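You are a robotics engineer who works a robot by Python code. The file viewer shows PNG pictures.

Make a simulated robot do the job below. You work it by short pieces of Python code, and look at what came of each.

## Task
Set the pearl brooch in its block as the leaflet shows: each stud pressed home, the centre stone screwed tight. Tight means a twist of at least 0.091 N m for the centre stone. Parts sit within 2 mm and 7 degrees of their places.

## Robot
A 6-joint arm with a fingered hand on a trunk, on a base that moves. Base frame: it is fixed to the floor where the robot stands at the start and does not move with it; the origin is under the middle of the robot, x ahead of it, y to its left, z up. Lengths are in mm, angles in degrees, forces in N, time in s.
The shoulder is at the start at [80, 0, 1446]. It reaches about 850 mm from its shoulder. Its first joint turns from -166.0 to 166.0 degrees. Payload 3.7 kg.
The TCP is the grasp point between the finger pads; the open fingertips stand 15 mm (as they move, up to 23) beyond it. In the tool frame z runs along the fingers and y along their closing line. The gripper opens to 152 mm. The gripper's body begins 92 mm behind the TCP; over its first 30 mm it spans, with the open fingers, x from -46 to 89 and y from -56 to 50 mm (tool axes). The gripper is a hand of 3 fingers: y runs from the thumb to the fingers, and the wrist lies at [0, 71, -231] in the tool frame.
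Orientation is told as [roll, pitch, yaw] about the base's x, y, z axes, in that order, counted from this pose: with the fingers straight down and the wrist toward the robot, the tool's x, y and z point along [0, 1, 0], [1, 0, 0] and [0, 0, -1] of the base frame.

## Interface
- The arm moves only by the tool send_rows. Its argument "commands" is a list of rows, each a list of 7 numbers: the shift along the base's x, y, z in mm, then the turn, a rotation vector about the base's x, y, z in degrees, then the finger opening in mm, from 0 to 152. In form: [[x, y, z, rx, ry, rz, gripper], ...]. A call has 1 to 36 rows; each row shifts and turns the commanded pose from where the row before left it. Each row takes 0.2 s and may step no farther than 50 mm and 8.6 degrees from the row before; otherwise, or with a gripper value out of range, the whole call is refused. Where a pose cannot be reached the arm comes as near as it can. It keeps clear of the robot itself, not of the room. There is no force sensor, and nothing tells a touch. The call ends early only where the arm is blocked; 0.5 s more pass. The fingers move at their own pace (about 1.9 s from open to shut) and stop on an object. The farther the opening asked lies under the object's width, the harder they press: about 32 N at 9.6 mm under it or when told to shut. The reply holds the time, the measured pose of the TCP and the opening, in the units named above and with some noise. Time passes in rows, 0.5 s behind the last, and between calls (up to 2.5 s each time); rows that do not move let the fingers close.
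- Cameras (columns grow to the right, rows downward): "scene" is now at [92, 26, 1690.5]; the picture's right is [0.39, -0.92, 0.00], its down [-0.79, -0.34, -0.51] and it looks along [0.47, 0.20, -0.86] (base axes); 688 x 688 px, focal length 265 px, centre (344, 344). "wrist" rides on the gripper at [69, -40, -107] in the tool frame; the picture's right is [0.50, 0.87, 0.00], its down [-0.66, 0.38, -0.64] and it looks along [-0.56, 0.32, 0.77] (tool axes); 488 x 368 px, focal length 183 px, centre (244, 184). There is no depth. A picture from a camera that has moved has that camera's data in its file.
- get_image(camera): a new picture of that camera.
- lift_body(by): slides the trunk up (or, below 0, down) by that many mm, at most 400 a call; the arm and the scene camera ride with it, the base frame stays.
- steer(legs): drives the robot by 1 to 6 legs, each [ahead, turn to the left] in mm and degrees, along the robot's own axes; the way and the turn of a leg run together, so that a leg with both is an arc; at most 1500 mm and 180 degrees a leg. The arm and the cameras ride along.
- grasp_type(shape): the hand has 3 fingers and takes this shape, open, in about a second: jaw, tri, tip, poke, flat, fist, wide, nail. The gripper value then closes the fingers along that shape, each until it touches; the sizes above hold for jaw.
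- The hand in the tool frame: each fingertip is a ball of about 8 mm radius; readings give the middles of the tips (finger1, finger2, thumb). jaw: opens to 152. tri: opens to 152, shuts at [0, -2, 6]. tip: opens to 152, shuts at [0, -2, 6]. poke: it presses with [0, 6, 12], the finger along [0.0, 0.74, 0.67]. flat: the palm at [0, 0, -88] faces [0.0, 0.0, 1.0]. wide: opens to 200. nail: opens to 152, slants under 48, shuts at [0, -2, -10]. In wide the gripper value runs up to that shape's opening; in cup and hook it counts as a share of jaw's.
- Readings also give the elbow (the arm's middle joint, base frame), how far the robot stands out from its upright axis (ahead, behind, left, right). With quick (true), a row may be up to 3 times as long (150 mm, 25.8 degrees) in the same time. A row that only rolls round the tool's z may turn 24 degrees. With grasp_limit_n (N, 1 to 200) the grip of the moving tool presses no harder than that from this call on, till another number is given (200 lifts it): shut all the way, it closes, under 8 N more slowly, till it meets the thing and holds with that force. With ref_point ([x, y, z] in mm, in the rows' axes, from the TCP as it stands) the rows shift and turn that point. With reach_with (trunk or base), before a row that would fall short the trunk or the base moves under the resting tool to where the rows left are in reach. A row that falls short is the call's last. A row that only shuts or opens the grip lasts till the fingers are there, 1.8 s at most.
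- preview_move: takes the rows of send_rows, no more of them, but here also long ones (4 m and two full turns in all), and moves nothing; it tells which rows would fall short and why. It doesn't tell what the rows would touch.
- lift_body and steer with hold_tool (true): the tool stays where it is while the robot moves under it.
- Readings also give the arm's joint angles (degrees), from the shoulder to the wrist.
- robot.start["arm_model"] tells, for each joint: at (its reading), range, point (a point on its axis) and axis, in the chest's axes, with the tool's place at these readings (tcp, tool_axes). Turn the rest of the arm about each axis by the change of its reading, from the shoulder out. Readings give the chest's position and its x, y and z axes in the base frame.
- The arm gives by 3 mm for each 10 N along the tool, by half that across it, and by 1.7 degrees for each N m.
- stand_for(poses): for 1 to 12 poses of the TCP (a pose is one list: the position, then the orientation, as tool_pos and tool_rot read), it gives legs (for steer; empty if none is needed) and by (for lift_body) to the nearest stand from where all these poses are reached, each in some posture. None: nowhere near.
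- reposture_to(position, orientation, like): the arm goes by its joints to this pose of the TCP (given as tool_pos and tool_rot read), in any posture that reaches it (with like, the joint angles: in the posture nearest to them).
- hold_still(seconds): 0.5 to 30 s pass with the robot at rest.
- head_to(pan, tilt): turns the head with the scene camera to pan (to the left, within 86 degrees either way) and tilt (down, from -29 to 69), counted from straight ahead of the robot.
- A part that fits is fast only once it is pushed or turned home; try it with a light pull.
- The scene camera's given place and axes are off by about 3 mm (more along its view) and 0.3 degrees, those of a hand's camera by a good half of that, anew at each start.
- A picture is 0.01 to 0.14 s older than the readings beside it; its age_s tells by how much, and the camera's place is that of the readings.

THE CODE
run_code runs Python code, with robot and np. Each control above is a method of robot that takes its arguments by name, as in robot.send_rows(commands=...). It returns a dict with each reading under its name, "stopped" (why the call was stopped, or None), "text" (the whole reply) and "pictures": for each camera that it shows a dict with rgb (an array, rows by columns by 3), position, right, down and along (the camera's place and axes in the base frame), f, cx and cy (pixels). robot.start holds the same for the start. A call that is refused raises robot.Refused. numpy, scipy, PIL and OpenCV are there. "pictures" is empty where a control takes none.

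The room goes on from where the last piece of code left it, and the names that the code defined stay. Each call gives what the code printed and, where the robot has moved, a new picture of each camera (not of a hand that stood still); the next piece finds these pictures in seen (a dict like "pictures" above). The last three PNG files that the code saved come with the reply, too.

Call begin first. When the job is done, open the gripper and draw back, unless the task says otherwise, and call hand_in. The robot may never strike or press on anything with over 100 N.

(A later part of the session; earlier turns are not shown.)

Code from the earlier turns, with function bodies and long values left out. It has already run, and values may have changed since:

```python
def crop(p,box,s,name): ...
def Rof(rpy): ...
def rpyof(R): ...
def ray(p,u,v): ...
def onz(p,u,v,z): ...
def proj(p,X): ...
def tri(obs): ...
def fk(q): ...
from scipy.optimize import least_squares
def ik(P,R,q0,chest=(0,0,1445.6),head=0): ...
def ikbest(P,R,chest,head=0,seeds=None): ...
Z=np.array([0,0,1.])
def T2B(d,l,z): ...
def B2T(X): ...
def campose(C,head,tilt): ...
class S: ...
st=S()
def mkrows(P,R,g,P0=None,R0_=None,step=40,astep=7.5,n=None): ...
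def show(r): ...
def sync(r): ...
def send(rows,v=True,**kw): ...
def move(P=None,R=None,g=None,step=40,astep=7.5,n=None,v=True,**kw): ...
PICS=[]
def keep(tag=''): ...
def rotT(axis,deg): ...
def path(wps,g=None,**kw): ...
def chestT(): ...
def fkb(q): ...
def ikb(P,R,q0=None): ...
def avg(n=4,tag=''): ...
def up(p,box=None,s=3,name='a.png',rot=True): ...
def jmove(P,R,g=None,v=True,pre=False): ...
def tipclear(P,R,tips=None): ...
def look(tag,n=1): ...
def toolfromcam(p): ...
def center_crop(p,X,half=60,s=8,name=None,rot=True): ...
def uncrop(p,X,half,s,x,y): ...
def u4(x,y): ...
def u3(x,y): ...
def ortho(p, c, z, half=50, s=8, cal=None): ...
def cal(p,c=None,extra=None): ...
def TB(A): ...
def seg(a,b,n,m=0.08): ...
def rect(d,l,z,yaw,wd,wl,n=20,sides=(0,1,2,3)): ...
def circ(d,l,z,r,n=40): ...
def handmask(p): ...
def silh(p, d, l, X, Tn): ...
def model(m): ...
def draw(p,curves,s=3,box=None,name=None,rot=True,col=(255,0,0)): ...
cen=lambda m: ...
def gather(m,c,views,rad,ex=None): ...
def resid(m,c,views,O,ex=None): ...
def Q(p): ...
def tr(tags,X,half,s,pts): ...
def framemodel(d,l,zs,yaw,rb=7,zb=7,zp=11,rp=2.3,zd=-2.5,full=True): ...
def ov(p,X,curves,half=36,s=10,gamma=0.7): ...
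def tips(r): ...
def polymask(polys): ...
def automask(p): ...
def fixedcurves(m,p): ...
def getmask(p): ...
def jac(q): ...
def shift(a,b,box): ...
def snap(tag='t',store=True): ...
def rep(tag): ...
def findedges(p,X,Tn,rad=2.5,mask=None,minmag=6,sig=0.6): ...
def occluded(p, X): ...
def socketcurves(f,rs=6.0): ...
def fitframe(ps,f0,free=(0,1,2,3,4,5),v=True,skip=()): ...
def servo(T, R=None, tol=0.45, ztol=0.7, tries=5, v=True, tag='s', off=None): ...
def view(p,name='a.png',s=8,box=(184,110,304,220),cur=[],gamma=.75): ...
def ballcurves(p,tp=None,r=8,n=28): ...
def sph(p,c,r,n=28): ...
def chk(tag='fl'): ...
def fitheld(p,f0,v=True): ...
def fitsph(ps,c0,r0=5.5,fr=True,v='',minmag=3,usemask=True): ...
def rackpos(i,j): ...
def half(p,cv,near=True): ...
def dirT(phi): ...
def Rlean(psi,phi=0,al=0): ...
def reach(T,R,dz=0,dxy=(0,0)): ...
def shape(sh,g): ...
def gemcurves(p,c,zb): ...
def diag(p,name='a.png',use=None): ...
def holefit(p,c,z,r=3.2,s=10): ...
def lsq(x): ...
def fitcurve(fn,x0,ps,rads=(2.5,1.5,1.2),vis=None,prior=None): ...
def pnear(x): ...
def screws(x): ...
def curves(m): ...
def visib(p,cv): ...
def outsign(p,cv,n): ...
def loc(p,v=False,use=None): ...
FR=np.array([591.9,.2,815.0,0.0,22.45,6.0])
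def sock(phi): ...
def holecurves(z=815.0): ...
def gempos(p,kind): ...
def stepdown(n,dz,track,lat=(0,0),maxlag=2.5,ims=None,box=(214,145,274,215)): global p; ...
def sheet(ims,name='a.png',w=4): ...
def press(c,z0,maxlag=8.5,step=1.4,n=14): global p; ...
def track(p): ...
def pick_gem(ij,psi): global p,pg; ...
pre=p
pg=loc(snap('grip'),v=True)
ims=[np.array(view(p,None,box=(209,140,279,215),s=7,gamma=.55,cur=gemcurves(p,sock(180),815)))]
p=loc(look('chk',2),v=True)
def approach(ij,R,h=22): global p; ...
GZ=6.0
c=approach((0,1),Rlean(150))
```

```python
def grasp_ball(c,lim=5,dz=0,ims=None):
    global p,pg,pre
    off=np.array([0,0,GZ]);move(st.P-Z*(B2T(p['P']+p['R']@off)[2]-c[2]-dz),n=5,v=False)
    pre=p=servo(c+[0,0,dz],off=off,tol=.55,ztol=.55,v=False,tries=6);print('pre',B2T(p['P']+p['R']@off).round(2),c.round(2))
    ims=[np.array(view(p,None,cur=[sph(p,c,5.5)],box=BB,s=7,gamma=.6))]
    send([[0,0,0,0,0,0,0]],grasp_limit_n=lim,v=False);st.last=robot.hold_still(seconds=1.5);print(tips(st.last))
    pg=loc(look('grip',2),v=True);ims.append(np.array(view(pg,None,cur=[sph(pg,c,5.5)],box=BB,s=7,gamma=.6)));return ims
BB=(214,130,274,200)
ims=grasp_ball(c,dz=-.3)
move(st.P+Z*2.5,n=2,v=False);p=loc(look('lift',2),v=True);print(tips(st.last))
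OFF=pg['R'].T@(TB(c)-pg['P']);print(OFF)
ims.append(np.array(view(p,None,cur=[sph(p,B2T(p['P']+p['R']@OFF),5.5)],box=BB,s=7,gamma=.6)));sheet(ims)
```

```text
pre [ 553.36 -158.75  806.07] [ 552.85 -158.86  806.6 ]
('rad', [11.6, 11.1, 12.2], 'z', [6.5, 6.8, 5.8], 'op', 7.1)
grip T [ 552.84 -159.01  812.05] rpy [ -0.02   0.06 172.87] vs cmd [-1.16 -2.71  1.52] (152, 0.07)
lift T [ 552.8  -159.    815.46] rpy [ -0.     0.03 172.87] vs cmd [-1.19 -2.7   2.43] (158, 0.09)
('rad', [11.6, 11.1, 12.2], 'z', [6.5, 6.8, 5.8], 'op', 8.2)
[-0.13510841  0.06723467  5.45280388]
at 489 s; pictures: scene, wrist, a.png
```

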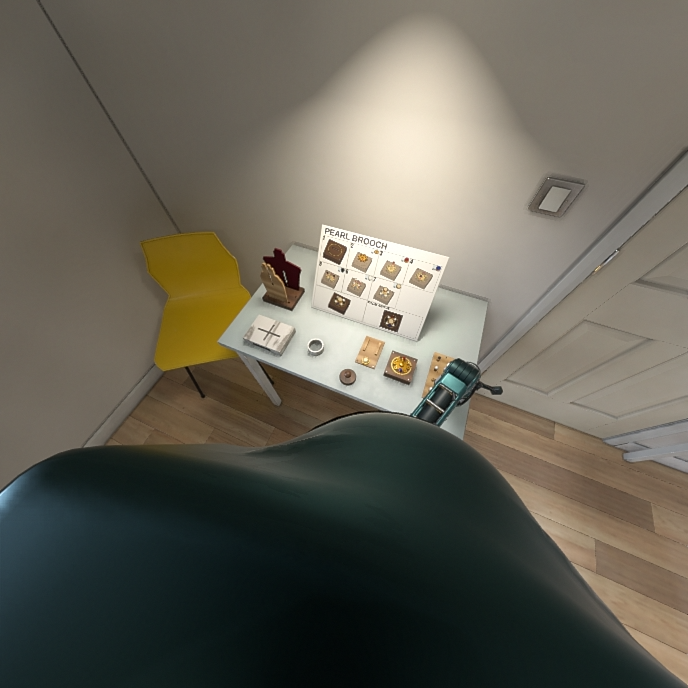

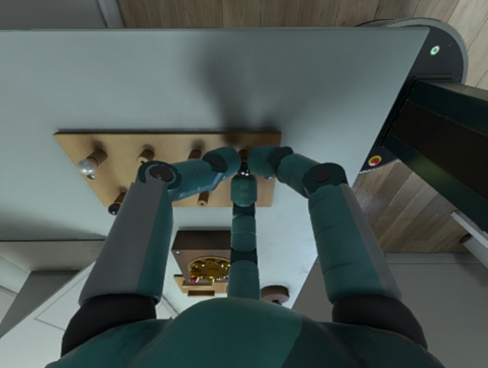

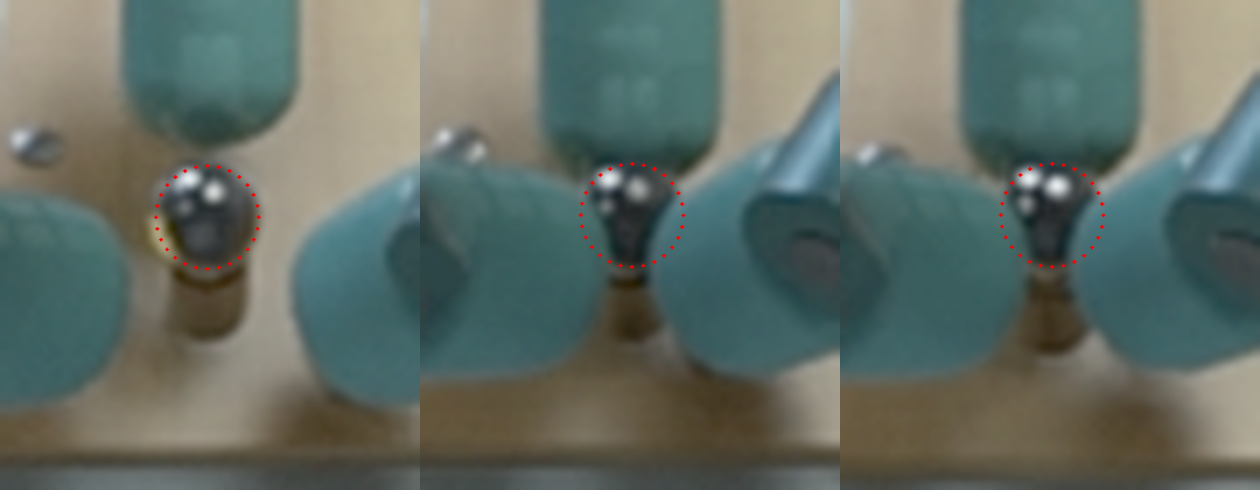

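```python
st.last=robot.hold_still(seconds=3);p=loc(snap('lift'));print(tips(st.last),shift(pg,p,(237,162,251,180)).round(2))
assert st.last['opening']>6
move(st.P+Z*12,n=5,v=False);p=loc(look('lift',2));print(tips(st.last),shift(pg,p,(237,162,251,180)).round(2),holefit(p,c[:2],799.8),p['T'])
def inhand(p,s=7,box=None,extra=[]): return np.array(view(p,None,cur=[sph(p,B2T(p['P']+p['R']@OFF),5.5)]+extra,box=box or BB,s=s,gamma=.6))
ims=[inhand(p)]
assert st.last['opening']>6
move(st.P+Z*26,step=10,v=False)
FR[:2]=[591.5,.6];FR[3]=.8;s=sock(90)
move(T2B(s[0]+1.5,s[1]+2,852),Rlean(150),step=20,v=False)
p=loc(look('over',3),v=True);print(tips(st.last));ims.append(inhand(p));sheet(ims)
f=fitframe([p],[*FR[:2],815.05,FR[3],22.6,6.05],free=(0,1,3),skip=(0,4))
view(p,'b.png',box=(199,105,289,195),s=10,gamma=.6,cur=holecurves())
```

```text
('rad', [11.6, 11.1, 12.2], 'z', [6.5, 6.8, 5.8], 'op', 8.2) [0.01 0.16]
('rad', [12.1, 11.1, 12.2], 'z', [6.3, 6.8, 5.8], 'op', 8.5) [0.04 0.06] (array([ 552.75779265, -157.82812133]), np.float64(0.8188447018668873), np.float64(1.0327868852459017)) [ 552.9400356  -158.70523249  826.08682543]
over T [591.    22.91 853.25] rpy [ -0.06   0.06 172.93] vs cmd [-1.69 -2.13  1.25] (151, 0.07)
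('rad', [11.0, 11.1, 12.8], 'z', [5.4, 6.8, 5.6], 'op', 8.1)
frame [591.94   0.09 815.05   0.99  22.6    6.05] 60 0.26
at 499 s; pictures: scene, wrist, a.png, b.png
```

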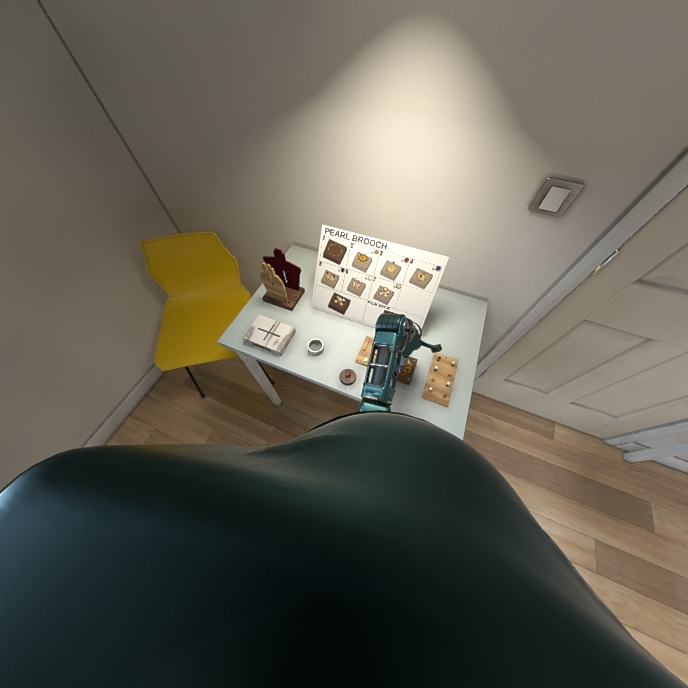

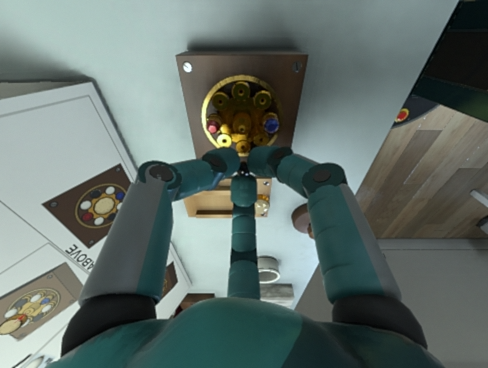

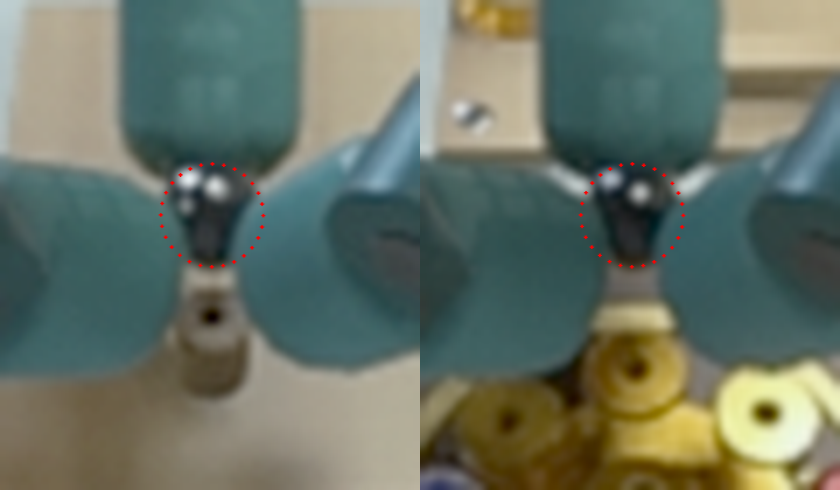

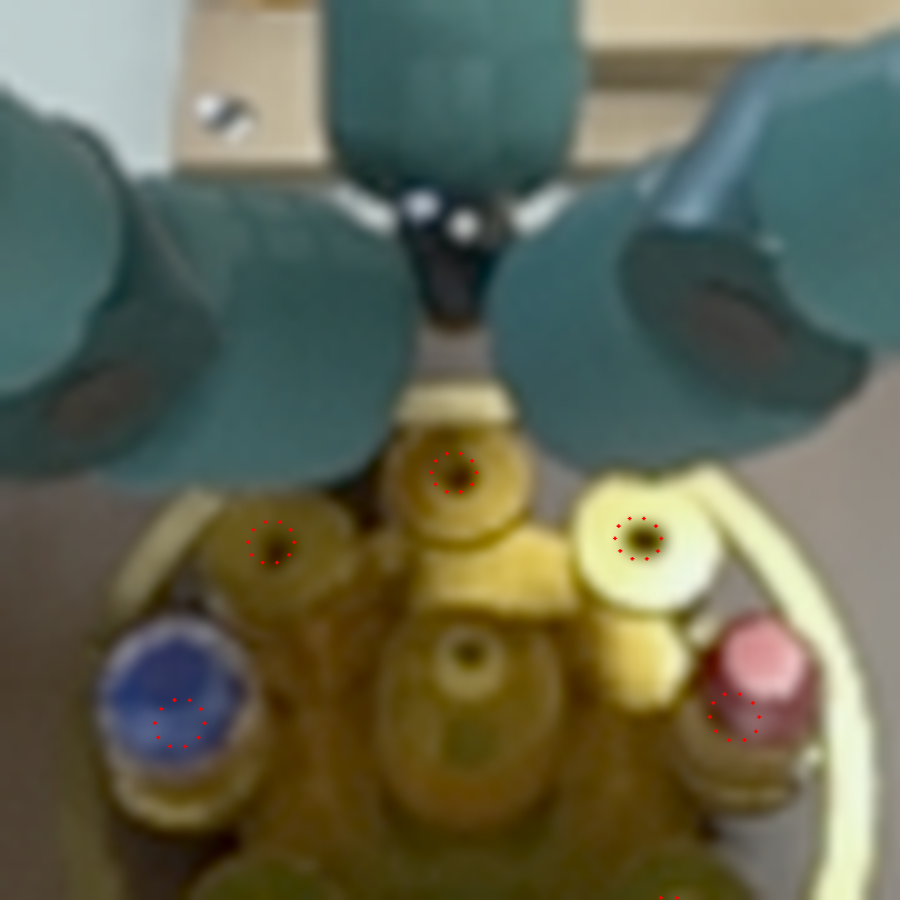

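```python
def holes_report(p,phis):
    o={}
    for phi in phis:
        h=holefit(p,sock(phi),815.0)
        if h[0] is not None: print('  hole',phi,h[0].round(2),(h[0]-sock(phi)).round(2),round(h[1],2),round(h[2],2));o[phi]=h[0]
    return o
h=holes_report(p,(45,90,135,225,270,315))
tgt=h[90]
def ballpos(p): return B2T(p['P']+p['R']@OFF)
def insert(tgt,n=6,dz=1.3,zh=830.5,maxlag=1.6,box=None,trk=(237,162,251,180)):
    global p
    move(st.P+TB(np.r_[tgt,zh+1]-ballpos(p)),n=5,v=False)
    p=servo([*tgt,zh],off=OFF,tol=.4,ztol=1.0,tries=8,v=False);l0=p['T'][2]-B2T(st.P)[2];ref=p
    print('hover',ballpos(p).round(2),'lag0',l0.round(2));ims=[inhand(p,5,box,[circ(*tgt,815,2,10)])]
    for k in range(n):
        move(st.P-Z*dz,n=2,v=False);p=loc(snap('ins'));lag=p['T'][2]-B2T(st.P)[2]-l0
        try: sh=shift(ref,p,trk)
        except Exception: sh=np.array([9,9.])
        b=ballpos(p);print('  ',(b-[*tgt,821.8]).round(2),'lag',lag.round(2),'inhand',sh.round(2),tips(st.last)[1],st.last['opening']);ims.append(inhand(p,5,box))
        if lag>maxlag or np.abs(sh).max()>1.2: break
    return ims
ims=insert(tgt);sheet(ims)
```

```text
hole 45 [607.68  16.55] [ 0.53 -0.14] 0.89 1.05
  hole 90 [590.76  23.64] [-0.43  0.6 ] 0.46 1.64
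  hole 135 [575.97  15.41] [ 0.57 -0.84] 0.65 1.11
  hole 225 [577.15 -16.8 ] [ 1.31 -1.31] 0.53 3.46
  hole 270 [593.   -22.81] [ 1.18 -0.96] 0.58 3.48
  hole 315 [608.56 -15.82] [ 0.96 -0.76] 0.62 2.23
hover [590.76  23.29 829.67] lag0 1.02
   [ 0.08 -0.4   6.77] lag 0.21 inhand [-0.02 -0.02] [11.0, 11.1, 12.8] 8.4
   [ 0.1  -0.4   5.64] lag 0.37 inhand [-0.16  0.  ] [11.0, 11.1, 12.8] 8.4
   [1.08 0.03 4.53] lag 0.57 inhand [0.04 0.06] [11.0, 11.1, 12.8] 9.5
   [ 0.07 -0.37  4.58] lag 1.92 inhand [0.06 0.06] [11.0, 11.1, 11.8] 9.5
at 508 s; pictures: scene, wrist, a.png
```

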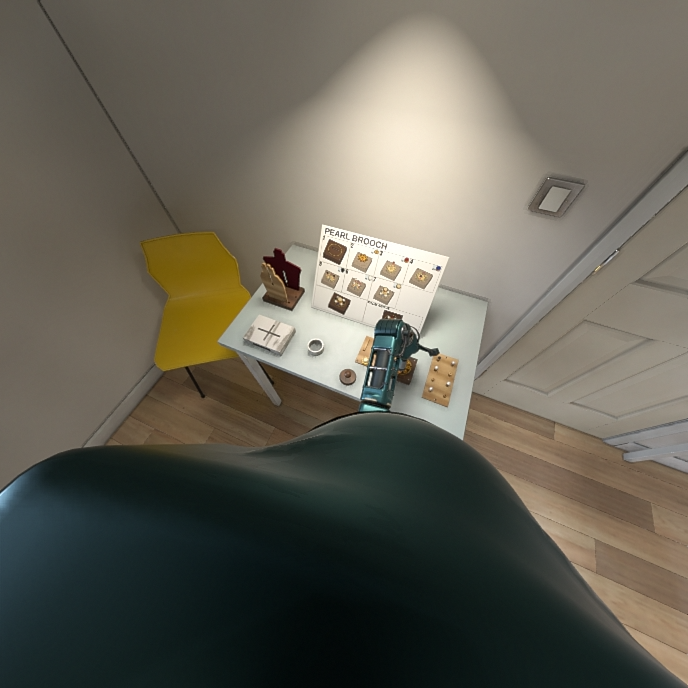

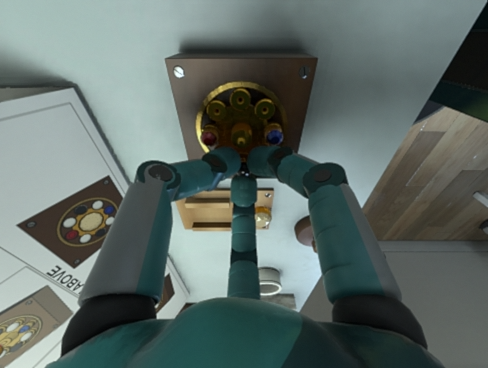

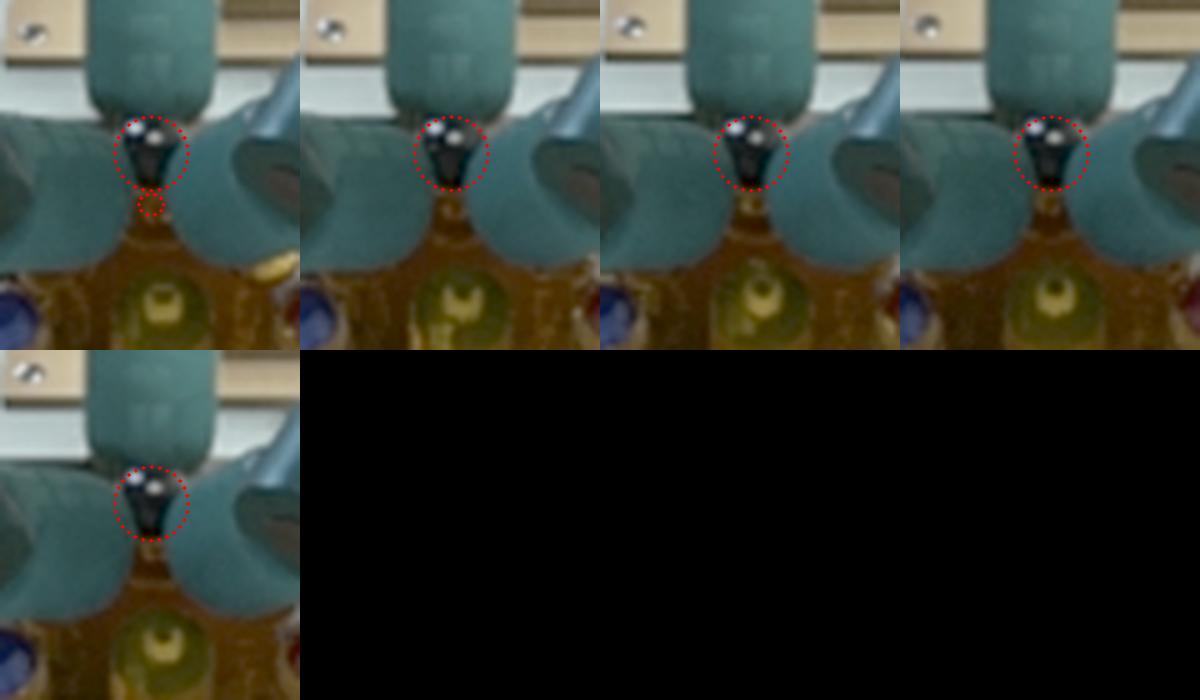

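```python
FR[:2]=[591.95,.1];FR[3]=.9;print(sock(90),sock(45),sock(135))
move(st.P+Z*4,n=2,v=False);p=loc(snap('ins'));print(ballpos(p))
ims=insert(sock(90),zh=829.3,n=6);sheet(ims)
```

```text
[591.59737073  22.5472304 ] [607.57324228  16.22193538] [575.82806462  15.72324228]
[591.1781984   24.05552448 829.56209437]
hover [591.4   22.82 829.94] lag0 2.41
   [0.7  0.8  7.13] lag 0.29 inhand [ 0.14 -0.08] [11.0, 11.1, 11.7] 8.5
   [0.02 0.45 5.7 ] lag 0.16 inhand [ 0.14 -0.03] [11.0, 11.1, 11.7] 8.5
   [0.15 0.53 3.86] lag -0.38 inhand [ 0.09 -0.07] [11.0, 11.1, 11.7] 8.5
   [0.16 0.49 2.77] lag -0.16 inhand [ 0.11 -0.07] [11.0, 11.1, 11.7] 8.5
   [0.12 0.49 1.64] lag 0.0 inhand [ 0.04 -0.05] [11.0, 11.1, 11.7] 8.3
   [0.18 0.55 1.14] lag 0.8 inhand [0.02 0.03] [11.0, 11.1, 11.7] 9.0
at 518 s; pictures: scene, wrist, a.png
```

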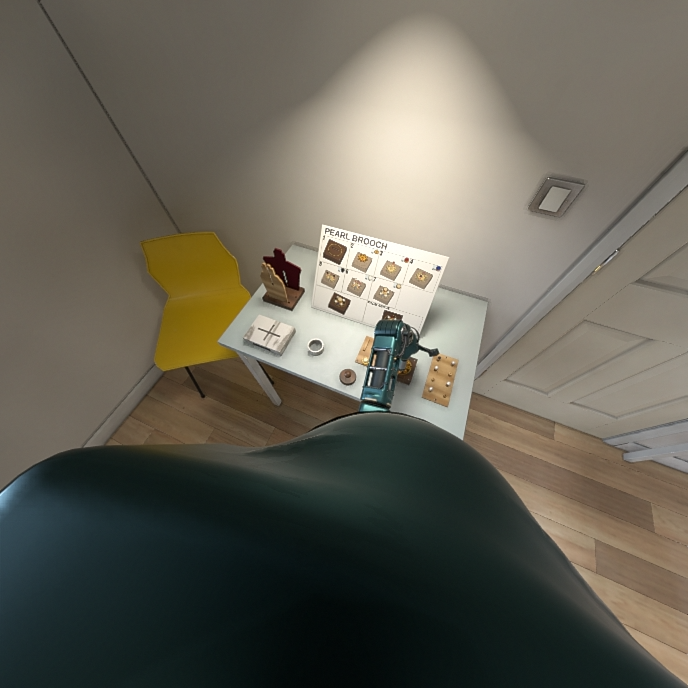

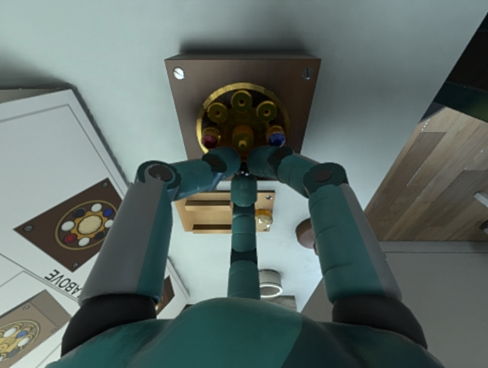

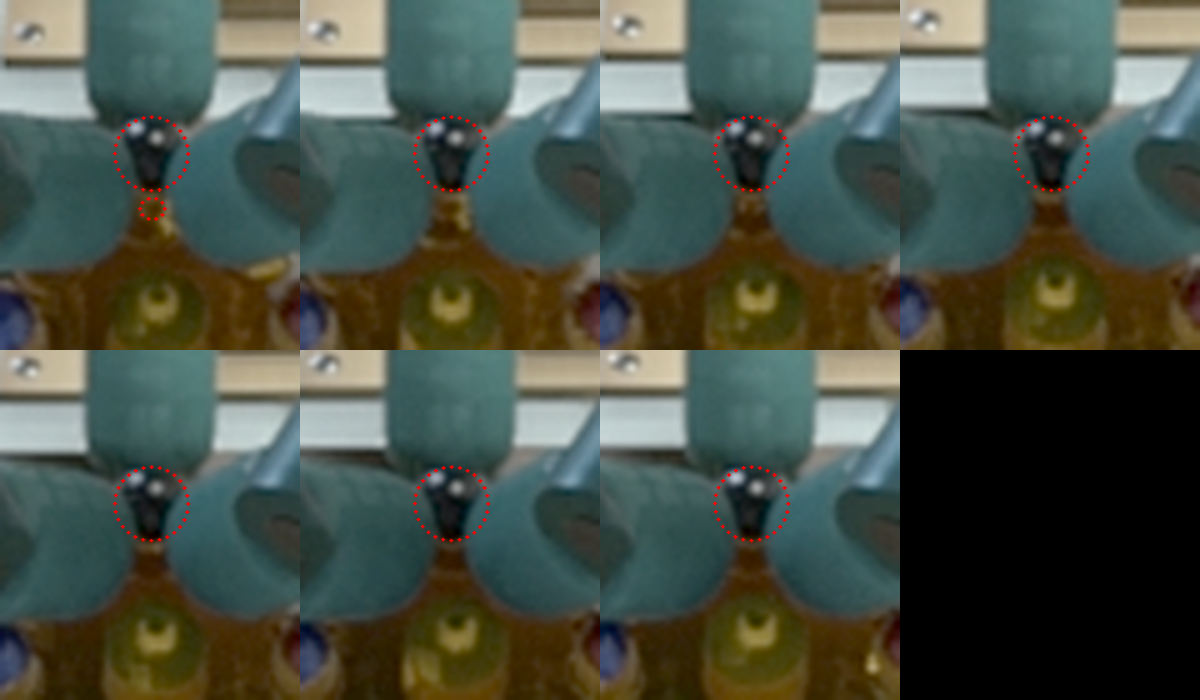

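```python
def release(g=17,up=22):
    global p
    send([[0,0,0,0,0,0,g]],v=False);p=loc(look('rel',1),v=True);print(tips(st.last));r_=p
    move(st.P+Z*up,n=6,v=False);p=loc(look('chk',2),v=True);return r_
def shut():
    send([[0,0,0,0,0,0,0]],v=False,grasp_limit_n=200);st.last=robot.hold_still(seconds=1.2)
q=release()
cs=np.r_[sock(90),821.8]
ims=[np.array(view(x,None,cur=[sph(x,cs,5.5)],box=(209,125,279,200),s=7,gamma=.6)) for x in (q,p)];sheet(ims)
```

```text
rel T [591.61  22.73 828.8 ] rpy [ -0.1   -0.   172.94] vs cmd [-1.24 -2.39  3.62] (159, 0.06)
('rad', [15.0, 14.8, 15.0], 'z', [6.2, 7.4, 5.3], 'op', 14.6)
chk T [591.64  22.1  849.72] rpy [ -0.15  -0.07 172.93] vs cmd [-1.21 -3.02  2.53] (149, 0.06)
at 523 s; pictures: scene, wrist, a.png
```

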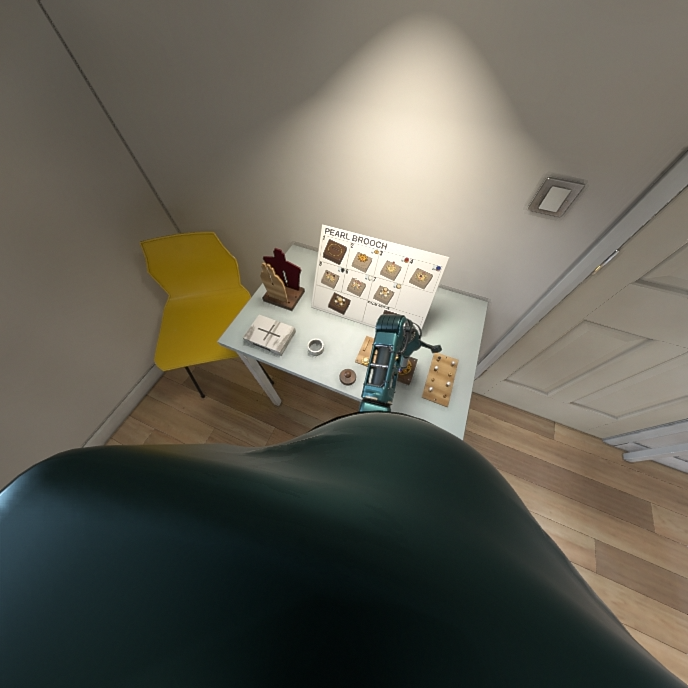

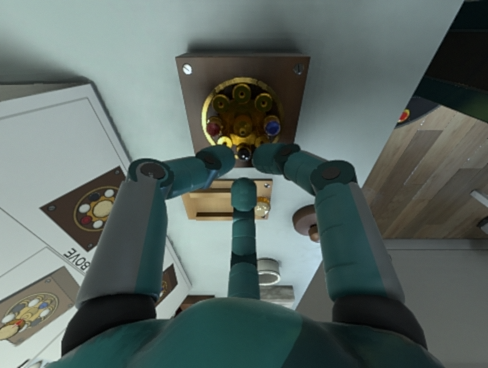

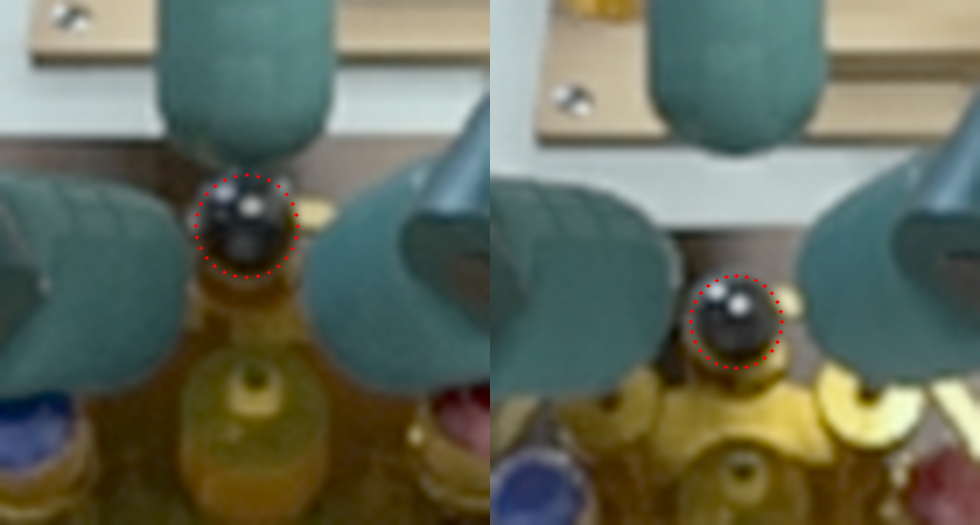

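```python
def survey(psis=(150,110,75),z=848,g=70,n=3,T=(592,0)):
    send([[0,0,0,0,0,0,g]],v=False,grasp_limit_n=200);ps=[]
    for psi in psis:
        move(T2B(T[0]+1.5,T[1]+2,z),Rlean(psi),v=False);ps.append(loc(look('sv',n)))
    return ps
SV0=survey()
x=fitsph(SV0,np.r_[sock(90),822],5.33,fr=False,v='before')
move(T2B(592,20,856),Rlean(130),v=False);shut()
log=press(sock(90),843,maxlag=10)
SV1=survey()
x=fitsph(SV1,np.r_[sock(90),822],5.33,fr=False,v='after')
sheet([ov(q,[*FR[:2],819],[sph(q,np.r_[sock(90),821.8],5.5)]+gemcurves(q,sock(0),815)+gemcurves(q,sock(180),815),42,6,.6) for q in SV0+SV1],w=3)
```

```text
before [591.39  22.55 821.69   5.33] 76 0.14
start [591.7  22.8 843.6] lag0 2.6
   [591.75  22.84 843.66] lag 4.06 ([6.6, 6.5, 5.6], 'z', [5.5, 6.4, 4.9], 'op', 0.0) (140, 0.06)
   [591.87  22.82 841.44] lag 3.24 ([6.6, 6.5, 5.6], 'z', [5.5, 6.4, 4.9], 'op', 0.0) (139, 0.06)
   [591.95  24.08 840.28] lag 3.48 ([6.6, 6.5, 5.6], 'z', [5.5, 6.4, 4.9], 'op', 0.0) (142, 0.08)
   [591.43  22.6  838.53] lag 3.13 ([6.6, 6.5, 5.6], 'z', [5.5, 6.4, 4.9], 'op', 0.0) (140, 0.08)
   [591.52  22.92 837.87] lag 3.87 ([6.6, 6.5, 5.6], 'z', [5.5, 6.4, 4.9], 'op', 0.0) (142, 0.06)
   [591.84  22.65 836.92] lag 4.32 ([7.4, 7.0, 8.4], 'z', [7.2, 7.0, 5.9], 'op', 0.0) (135, 0.05)
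   [591.71  22.69 836.68] lag 5.48 ([6.7, 7.0, 6.9], 'z', [6.0, 7.0, 6.0], 'op', 0.0) (135, 0.06)
   [591.72  22.67 836.52] lag 6.72 ([6.7, 7.0, 6.9], 'z', [6.0, 7.0, 6.0], 'op', 0.0) (127, 0.07)
   [591.7   22.71 836.22] lag 7.82 ([6.7, 7.0, 6.9], 'z', [6.0, 7.0, 6.0], 'op', 0.0) (128, 0.07)
   [591.8   23.95 835.88] lag 8.88 ([6.7, 7.0, 6.9], 'z', [6.0, 7.0, 6.0], 'op', 0.0) (133, 0.09)
   [591.67  23.94 835.91] lag 10.3 ([6.7, 7.0, 6.9], 'z', [6.0, 7.0, 6.0], 'op', 0.0) (131, 0.07)
   held [591.66  23.95 835.87]
after [591.77  22.39 821.44   5.33] 79 0.2
at 560 s; pictures: scene, wrist, a.png
```

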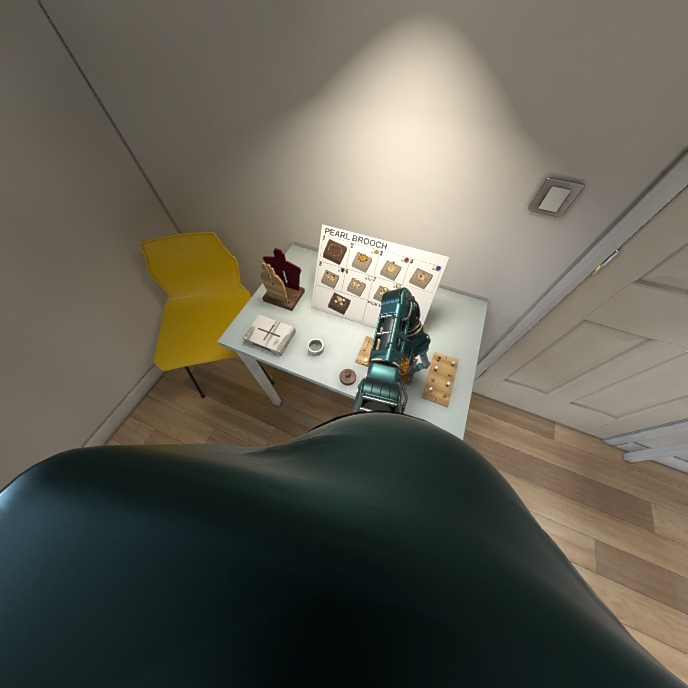

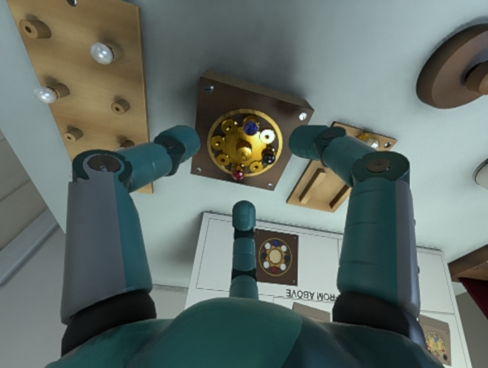

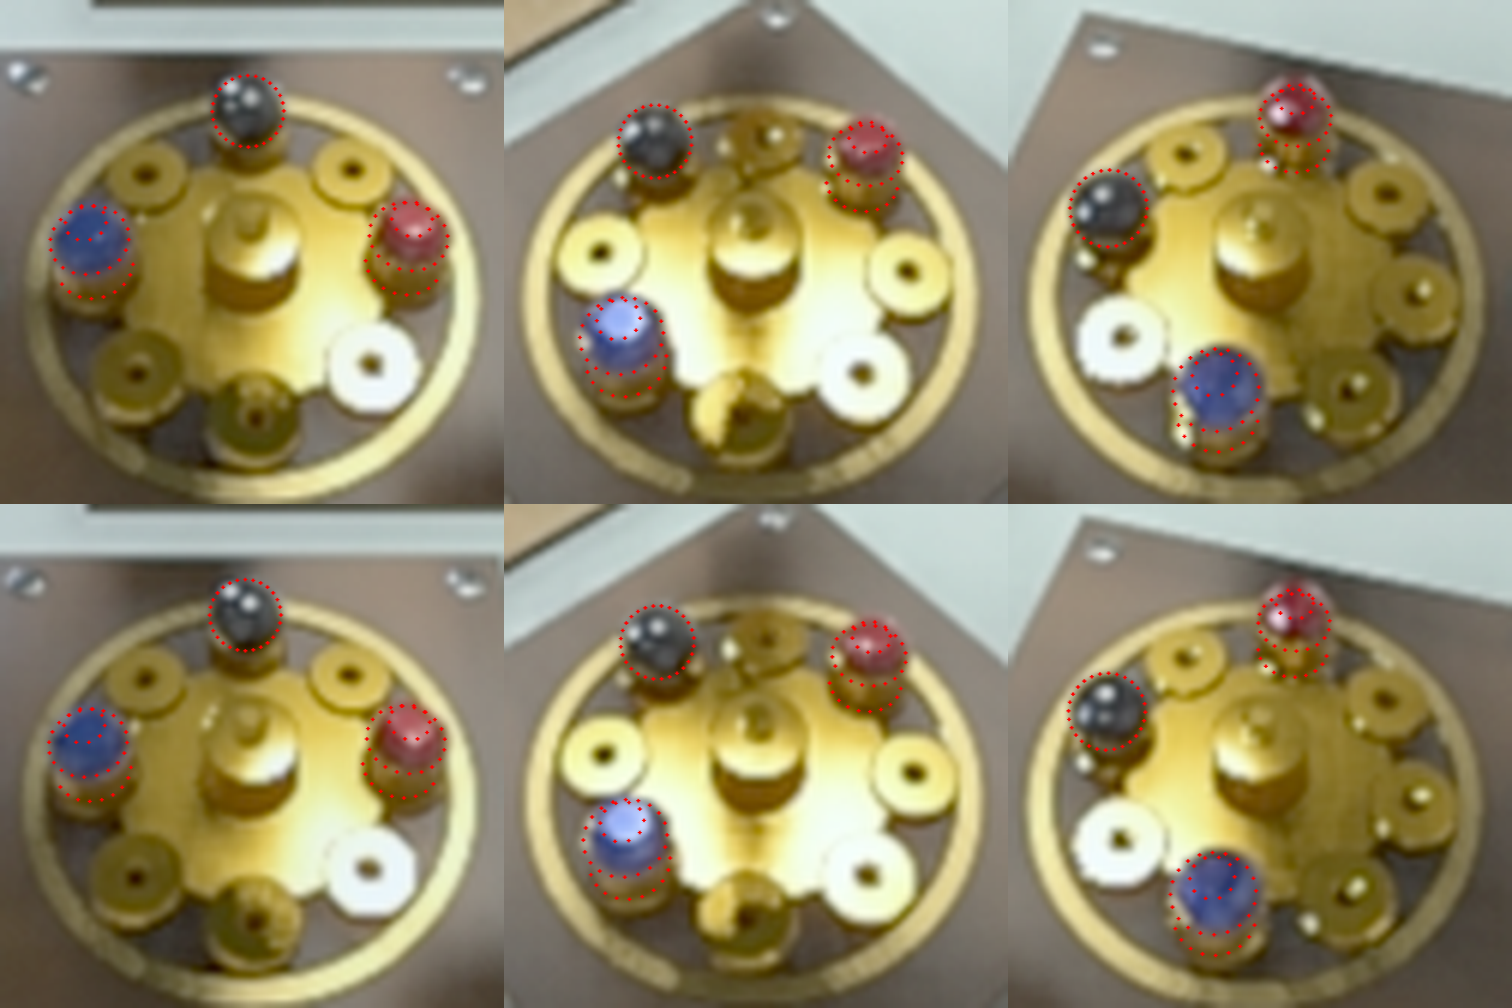

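```python
DONE=[0,180,90]
def refit(ps,upd=True):
    global FR
    skip=[d//45 for d in DONE]
    f=fitframe(ps,[*FR[:2],815.05,FR[3],22.6,6.05],free=(0,1,3),skip=skip)
    obs=[]
    for q in ps:
        for phi in range(0,360,45):
            if phi in DONE: continue
            h=holefit(q,sock(phi),815.0)
            if h[0] is not None and h[1]>.6 and h[2]<1.15 and np.linalg.norm(h[0]-sock(phi))<1.3: obs.append((phi,h[0]))
    print('  holes',[(a,(b-sock(a)).round(2).tolist()) for a,b in obs])
    g=lambda x:np.r_[np.concatenate([x[:2]+22.45*np.array([np.cos(np.radians(a+x[2])),np.sin(np.radians(a+x[2]))])-b for a,b in obs] or [[0]]),(x[:2]-f[:2])*.8,(x[2]-f[3])*.3]
    x=least_squares(g,f[[0,1,3]],loss='soft_l1',f_scale=.2).x;print('  frame',x.round(2))
    if upd: FR[[0,1,3]]=x
refit(SV1)
move(T2B(610,-60,860),Rlean(110),v=False);send([[0,0,0,0,0,0,21]],v=False);st.last=robot.hold_still(seconds=1)
c=approach((3,0),Rlean(110));print(p['T'],p['fit'],tipclear(st.P,st.R))
ims=grasp_ball(c,dz=-.3)
OFF=pg['R'].T@(TB(c)-pg['P']);print(OFF)
move(st.P+Z*2.5,n=2,v=False);p=loc(look('lift',2),v=True);print(tips(st.last));ims.append(inhand(p));sheet(ims)
```

```text
frame [592.65  -0.04 815.05   1.37  22.6    6.05] 234 0.23
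  holes [(45, [0.34, -0.11]), (135, [0.26, -0.49]), (315, [0.59, -0.34]), (135, [0.35, -0.16]), (270, [0.7, -0.3]), (315, [0.88, -0.1]), (135, [0.33, -0.3]), (315, [0.68, -0.2])]
  frame [592.46  -0.16   1.38]
[ 672.46324329 -110.42704387  827.67110671] (183, 0.1) (array([66., 40., 45.]), array([819., 818., 819.]))
pre [ 672.88 -109.94  806.9 ] [ 672.61 -110.26  806.6 ]
('rad', [11.6, 11.8, 11.2], 'z', [5.3, 6.3, 5.8], 'op', 8.6)
grip T [ 672.87 -110.18  812.39] rpy [ -0.15  -0.09 133.2 ] vs cmd [-0.79 -1.64  2.59] (177, 0.11)
[0.28127368 0.00632529 5.78728761]
lift T [ 673.08 -110.2   814.21] rpy [ -0.06  -0.13 133.23] vs cmd [-0.57 -1.66  1.91] (178, 0.14)
('rad', [11.6, 11.8, 11.2], 'z', [5.3, 6.3, 5.8], 'op', 8.6)
at 578 s; pictures: scene, wrist, a.png
```

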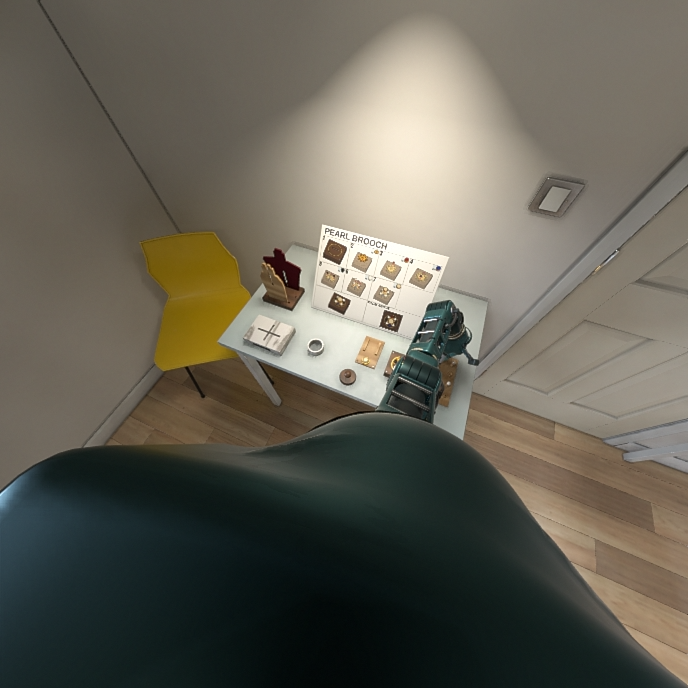

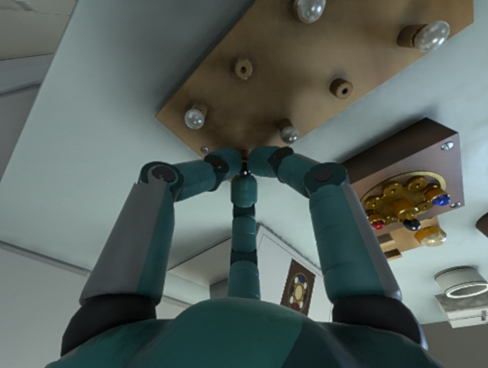

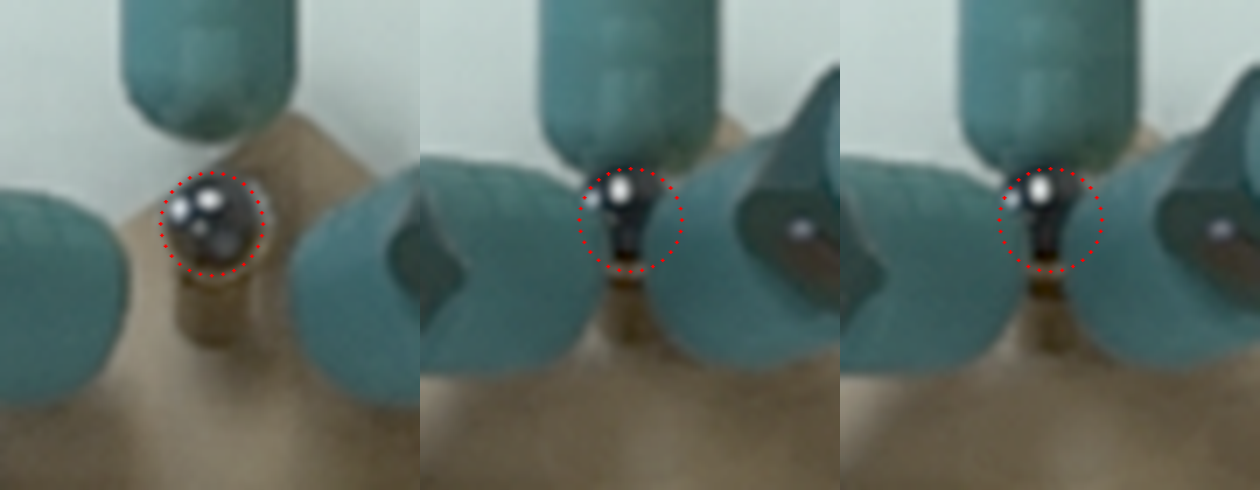

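```python
def carry(phi,R,zc=848):
    global p
    move(st.P+Z*11,n=5,v=False);p=loc(look('lift',1));print('lifted',tips(st.last));assert st.last['opening']>6
    b=ballpos(p);move(st.P+Z*(zc-b[2]),step=10,v=False)
    Tt=np.r_[sock(phi),zc]-B2T(R@OFF)
    move(TB(Tt+[1.5,2,-1]),R,step=20,astep=6,v=False)
    p=loc(look('over',3),v=True);print(tips(st.last));assert st.last['opening']>6
    refit([p],upd=False)
    view(p,'b.png',box=(199,105,289,195),s=8,gamma=.6,cur=holecurves()+[sph(p,ballpos(p),5.5)])
carry(270,Rlean(90))
ims=insert(sock(270),zh=829.3,n=6);sheet(ims)
```

```text
lifted ('rad', [11.6, 11.8, 11.2], 'z', [5.3, 6.3, 5.8], 'op', 8.6)
over T [593.25 -21.43 855.31] rpy [ -0.26  -0.16 113.38] vs cmd [-1.54 -0.82  2.52] (128, 0.09)
('rad', [11.6, 12.9, 11.2], 'z', [5.3, 5.2, 5.8], 'op', 9.2)
frame [592.36  -0.21 815.05   2.3   22.6    6.05] 30 0.25
  holes []
  frame [592.36  -0.21   2.3 ]
hover [592.69 -22.42 829.89] lag0 2.95
   [-0.27  0.36  6.9 ] lag 0.11 inhand [-0.01 -0.06] [12.7, 13.0, 11.2] 9.3
   [-0.17  0.41  5.88] lag 0.39 inhand [-0.02 -0.23] [11.5, 13.0, 11.2] 9.0
   [ 0.19 -0.48  4.47] lag 0.28 inhand [-0.01 -0.07] [11.5, 13.0, 11.2] 8.8
   [ 0.14 -0.14  2.82] lag -0.08 inhand [-0.05 -0.32] [12.1, 13.0, 11.2] 8.7
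   [ 0.09 -0.1   1.51] lag -0.08 inhand [-0.04 -0.36] [12.1, 13.0, 11.2] 8.8
   [ 0.12 -0.01  0.49] lag 0.2 inhand [-0.02 -0.35] [11.8, 13.0, 11.2] 8.8
at 593 s; pictures: scene, wrist, b.png, a.png
```

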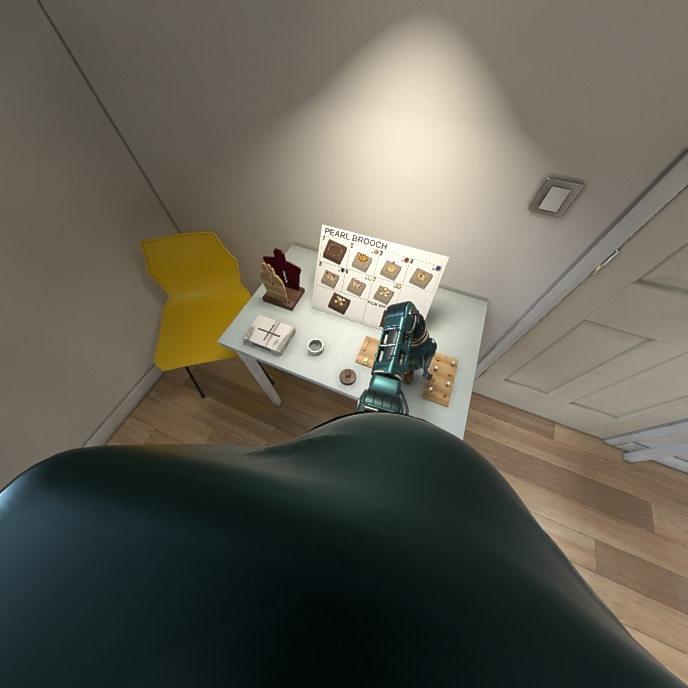

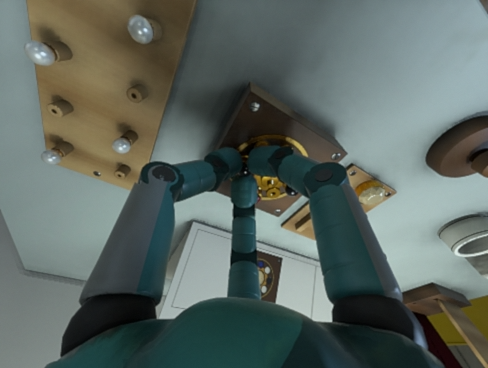

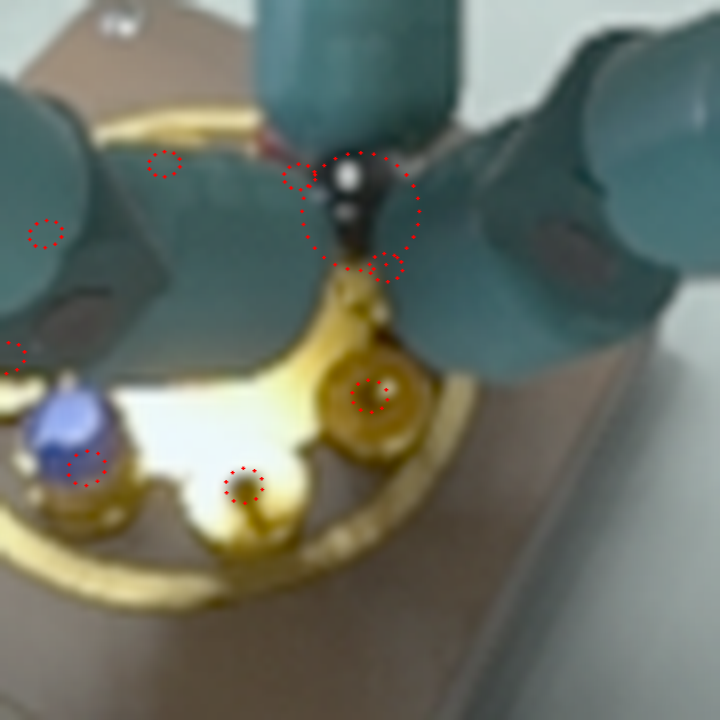

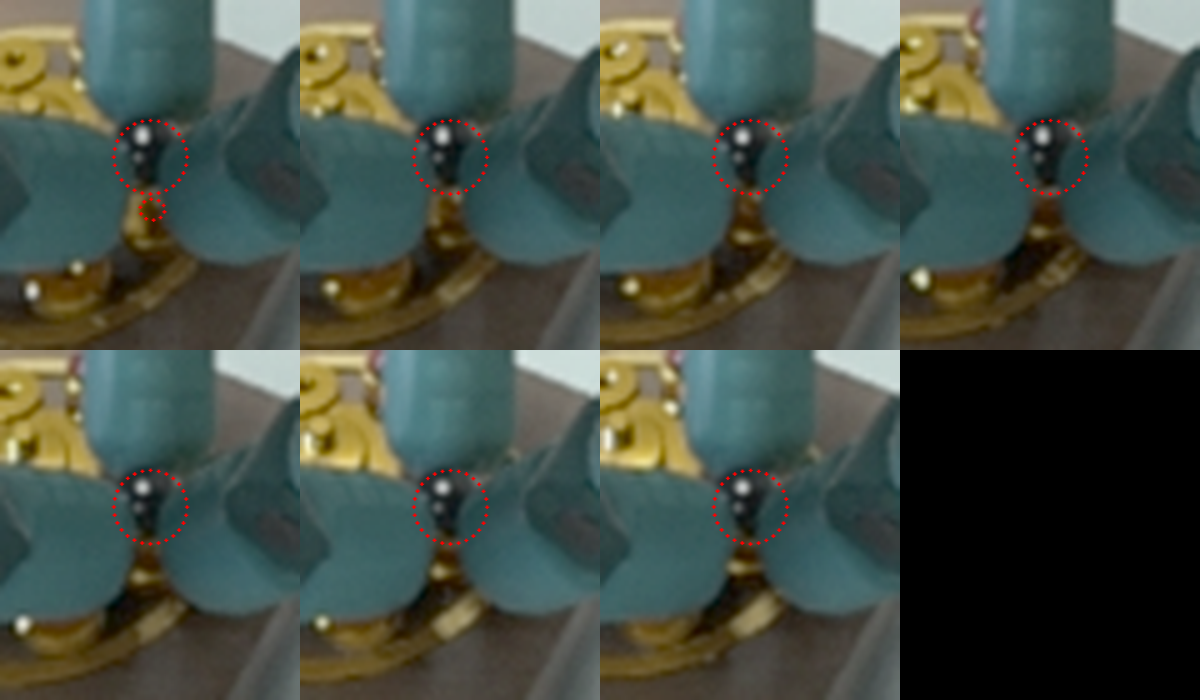

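```python
q=release();cs=np.r_[sock(270),821.8]
ims=[np.array(view(x,None,cur=[sph(x,cs,5.5)],box=(209,125,279,200),s=7,gamma=.6)) for x in (q,p)];sheet(ims)
x=fitsph([p],cs,5.33,fr=False);print(proj(Q(p),TB(x[:3]))-proj(Q(p),TB(cs)))
assert np.linalg.norm(proj(Q(p),TB(x[:3]))-proj(Q(p),TB(cs)))<1.5
shut();log=press(sock(270),842,maxlag=10.5);DONE.append(270)
```

```text
rel T [593.4  -22.62 828.15] rpy [ -0.29  -0.09 113.29] vs cmd [-1.46 -1.65  3.22] (134, 0.06)
('rad', [16.0, 16.1, 15.5], 'z', [6.2, 6.1, 6.1], 'op', 15.9)
chk T [594.51 -22.87 851.07] rpy [ -0.29  -0.08 113.32] vs cmd [-0.35 -1.89  4.13] (132, 0.07)
[ 0.32886489 -1.64137045]
Traceback (most recent call last):
  File "code82", line 5, in <module>
    assert np.linalg.norm(proj(Q(p),TB(x[:3]))-proj(Q(p),TB(cs)))<1.5
           ^^^^^^^^^^^^^^^^^^^^^^^^^^^^^^^^^^^^^^^^^^^^^^^^^^^^^^^^^^
AssertionError
at 597 s; pictures: scene, wrist, a.png
```

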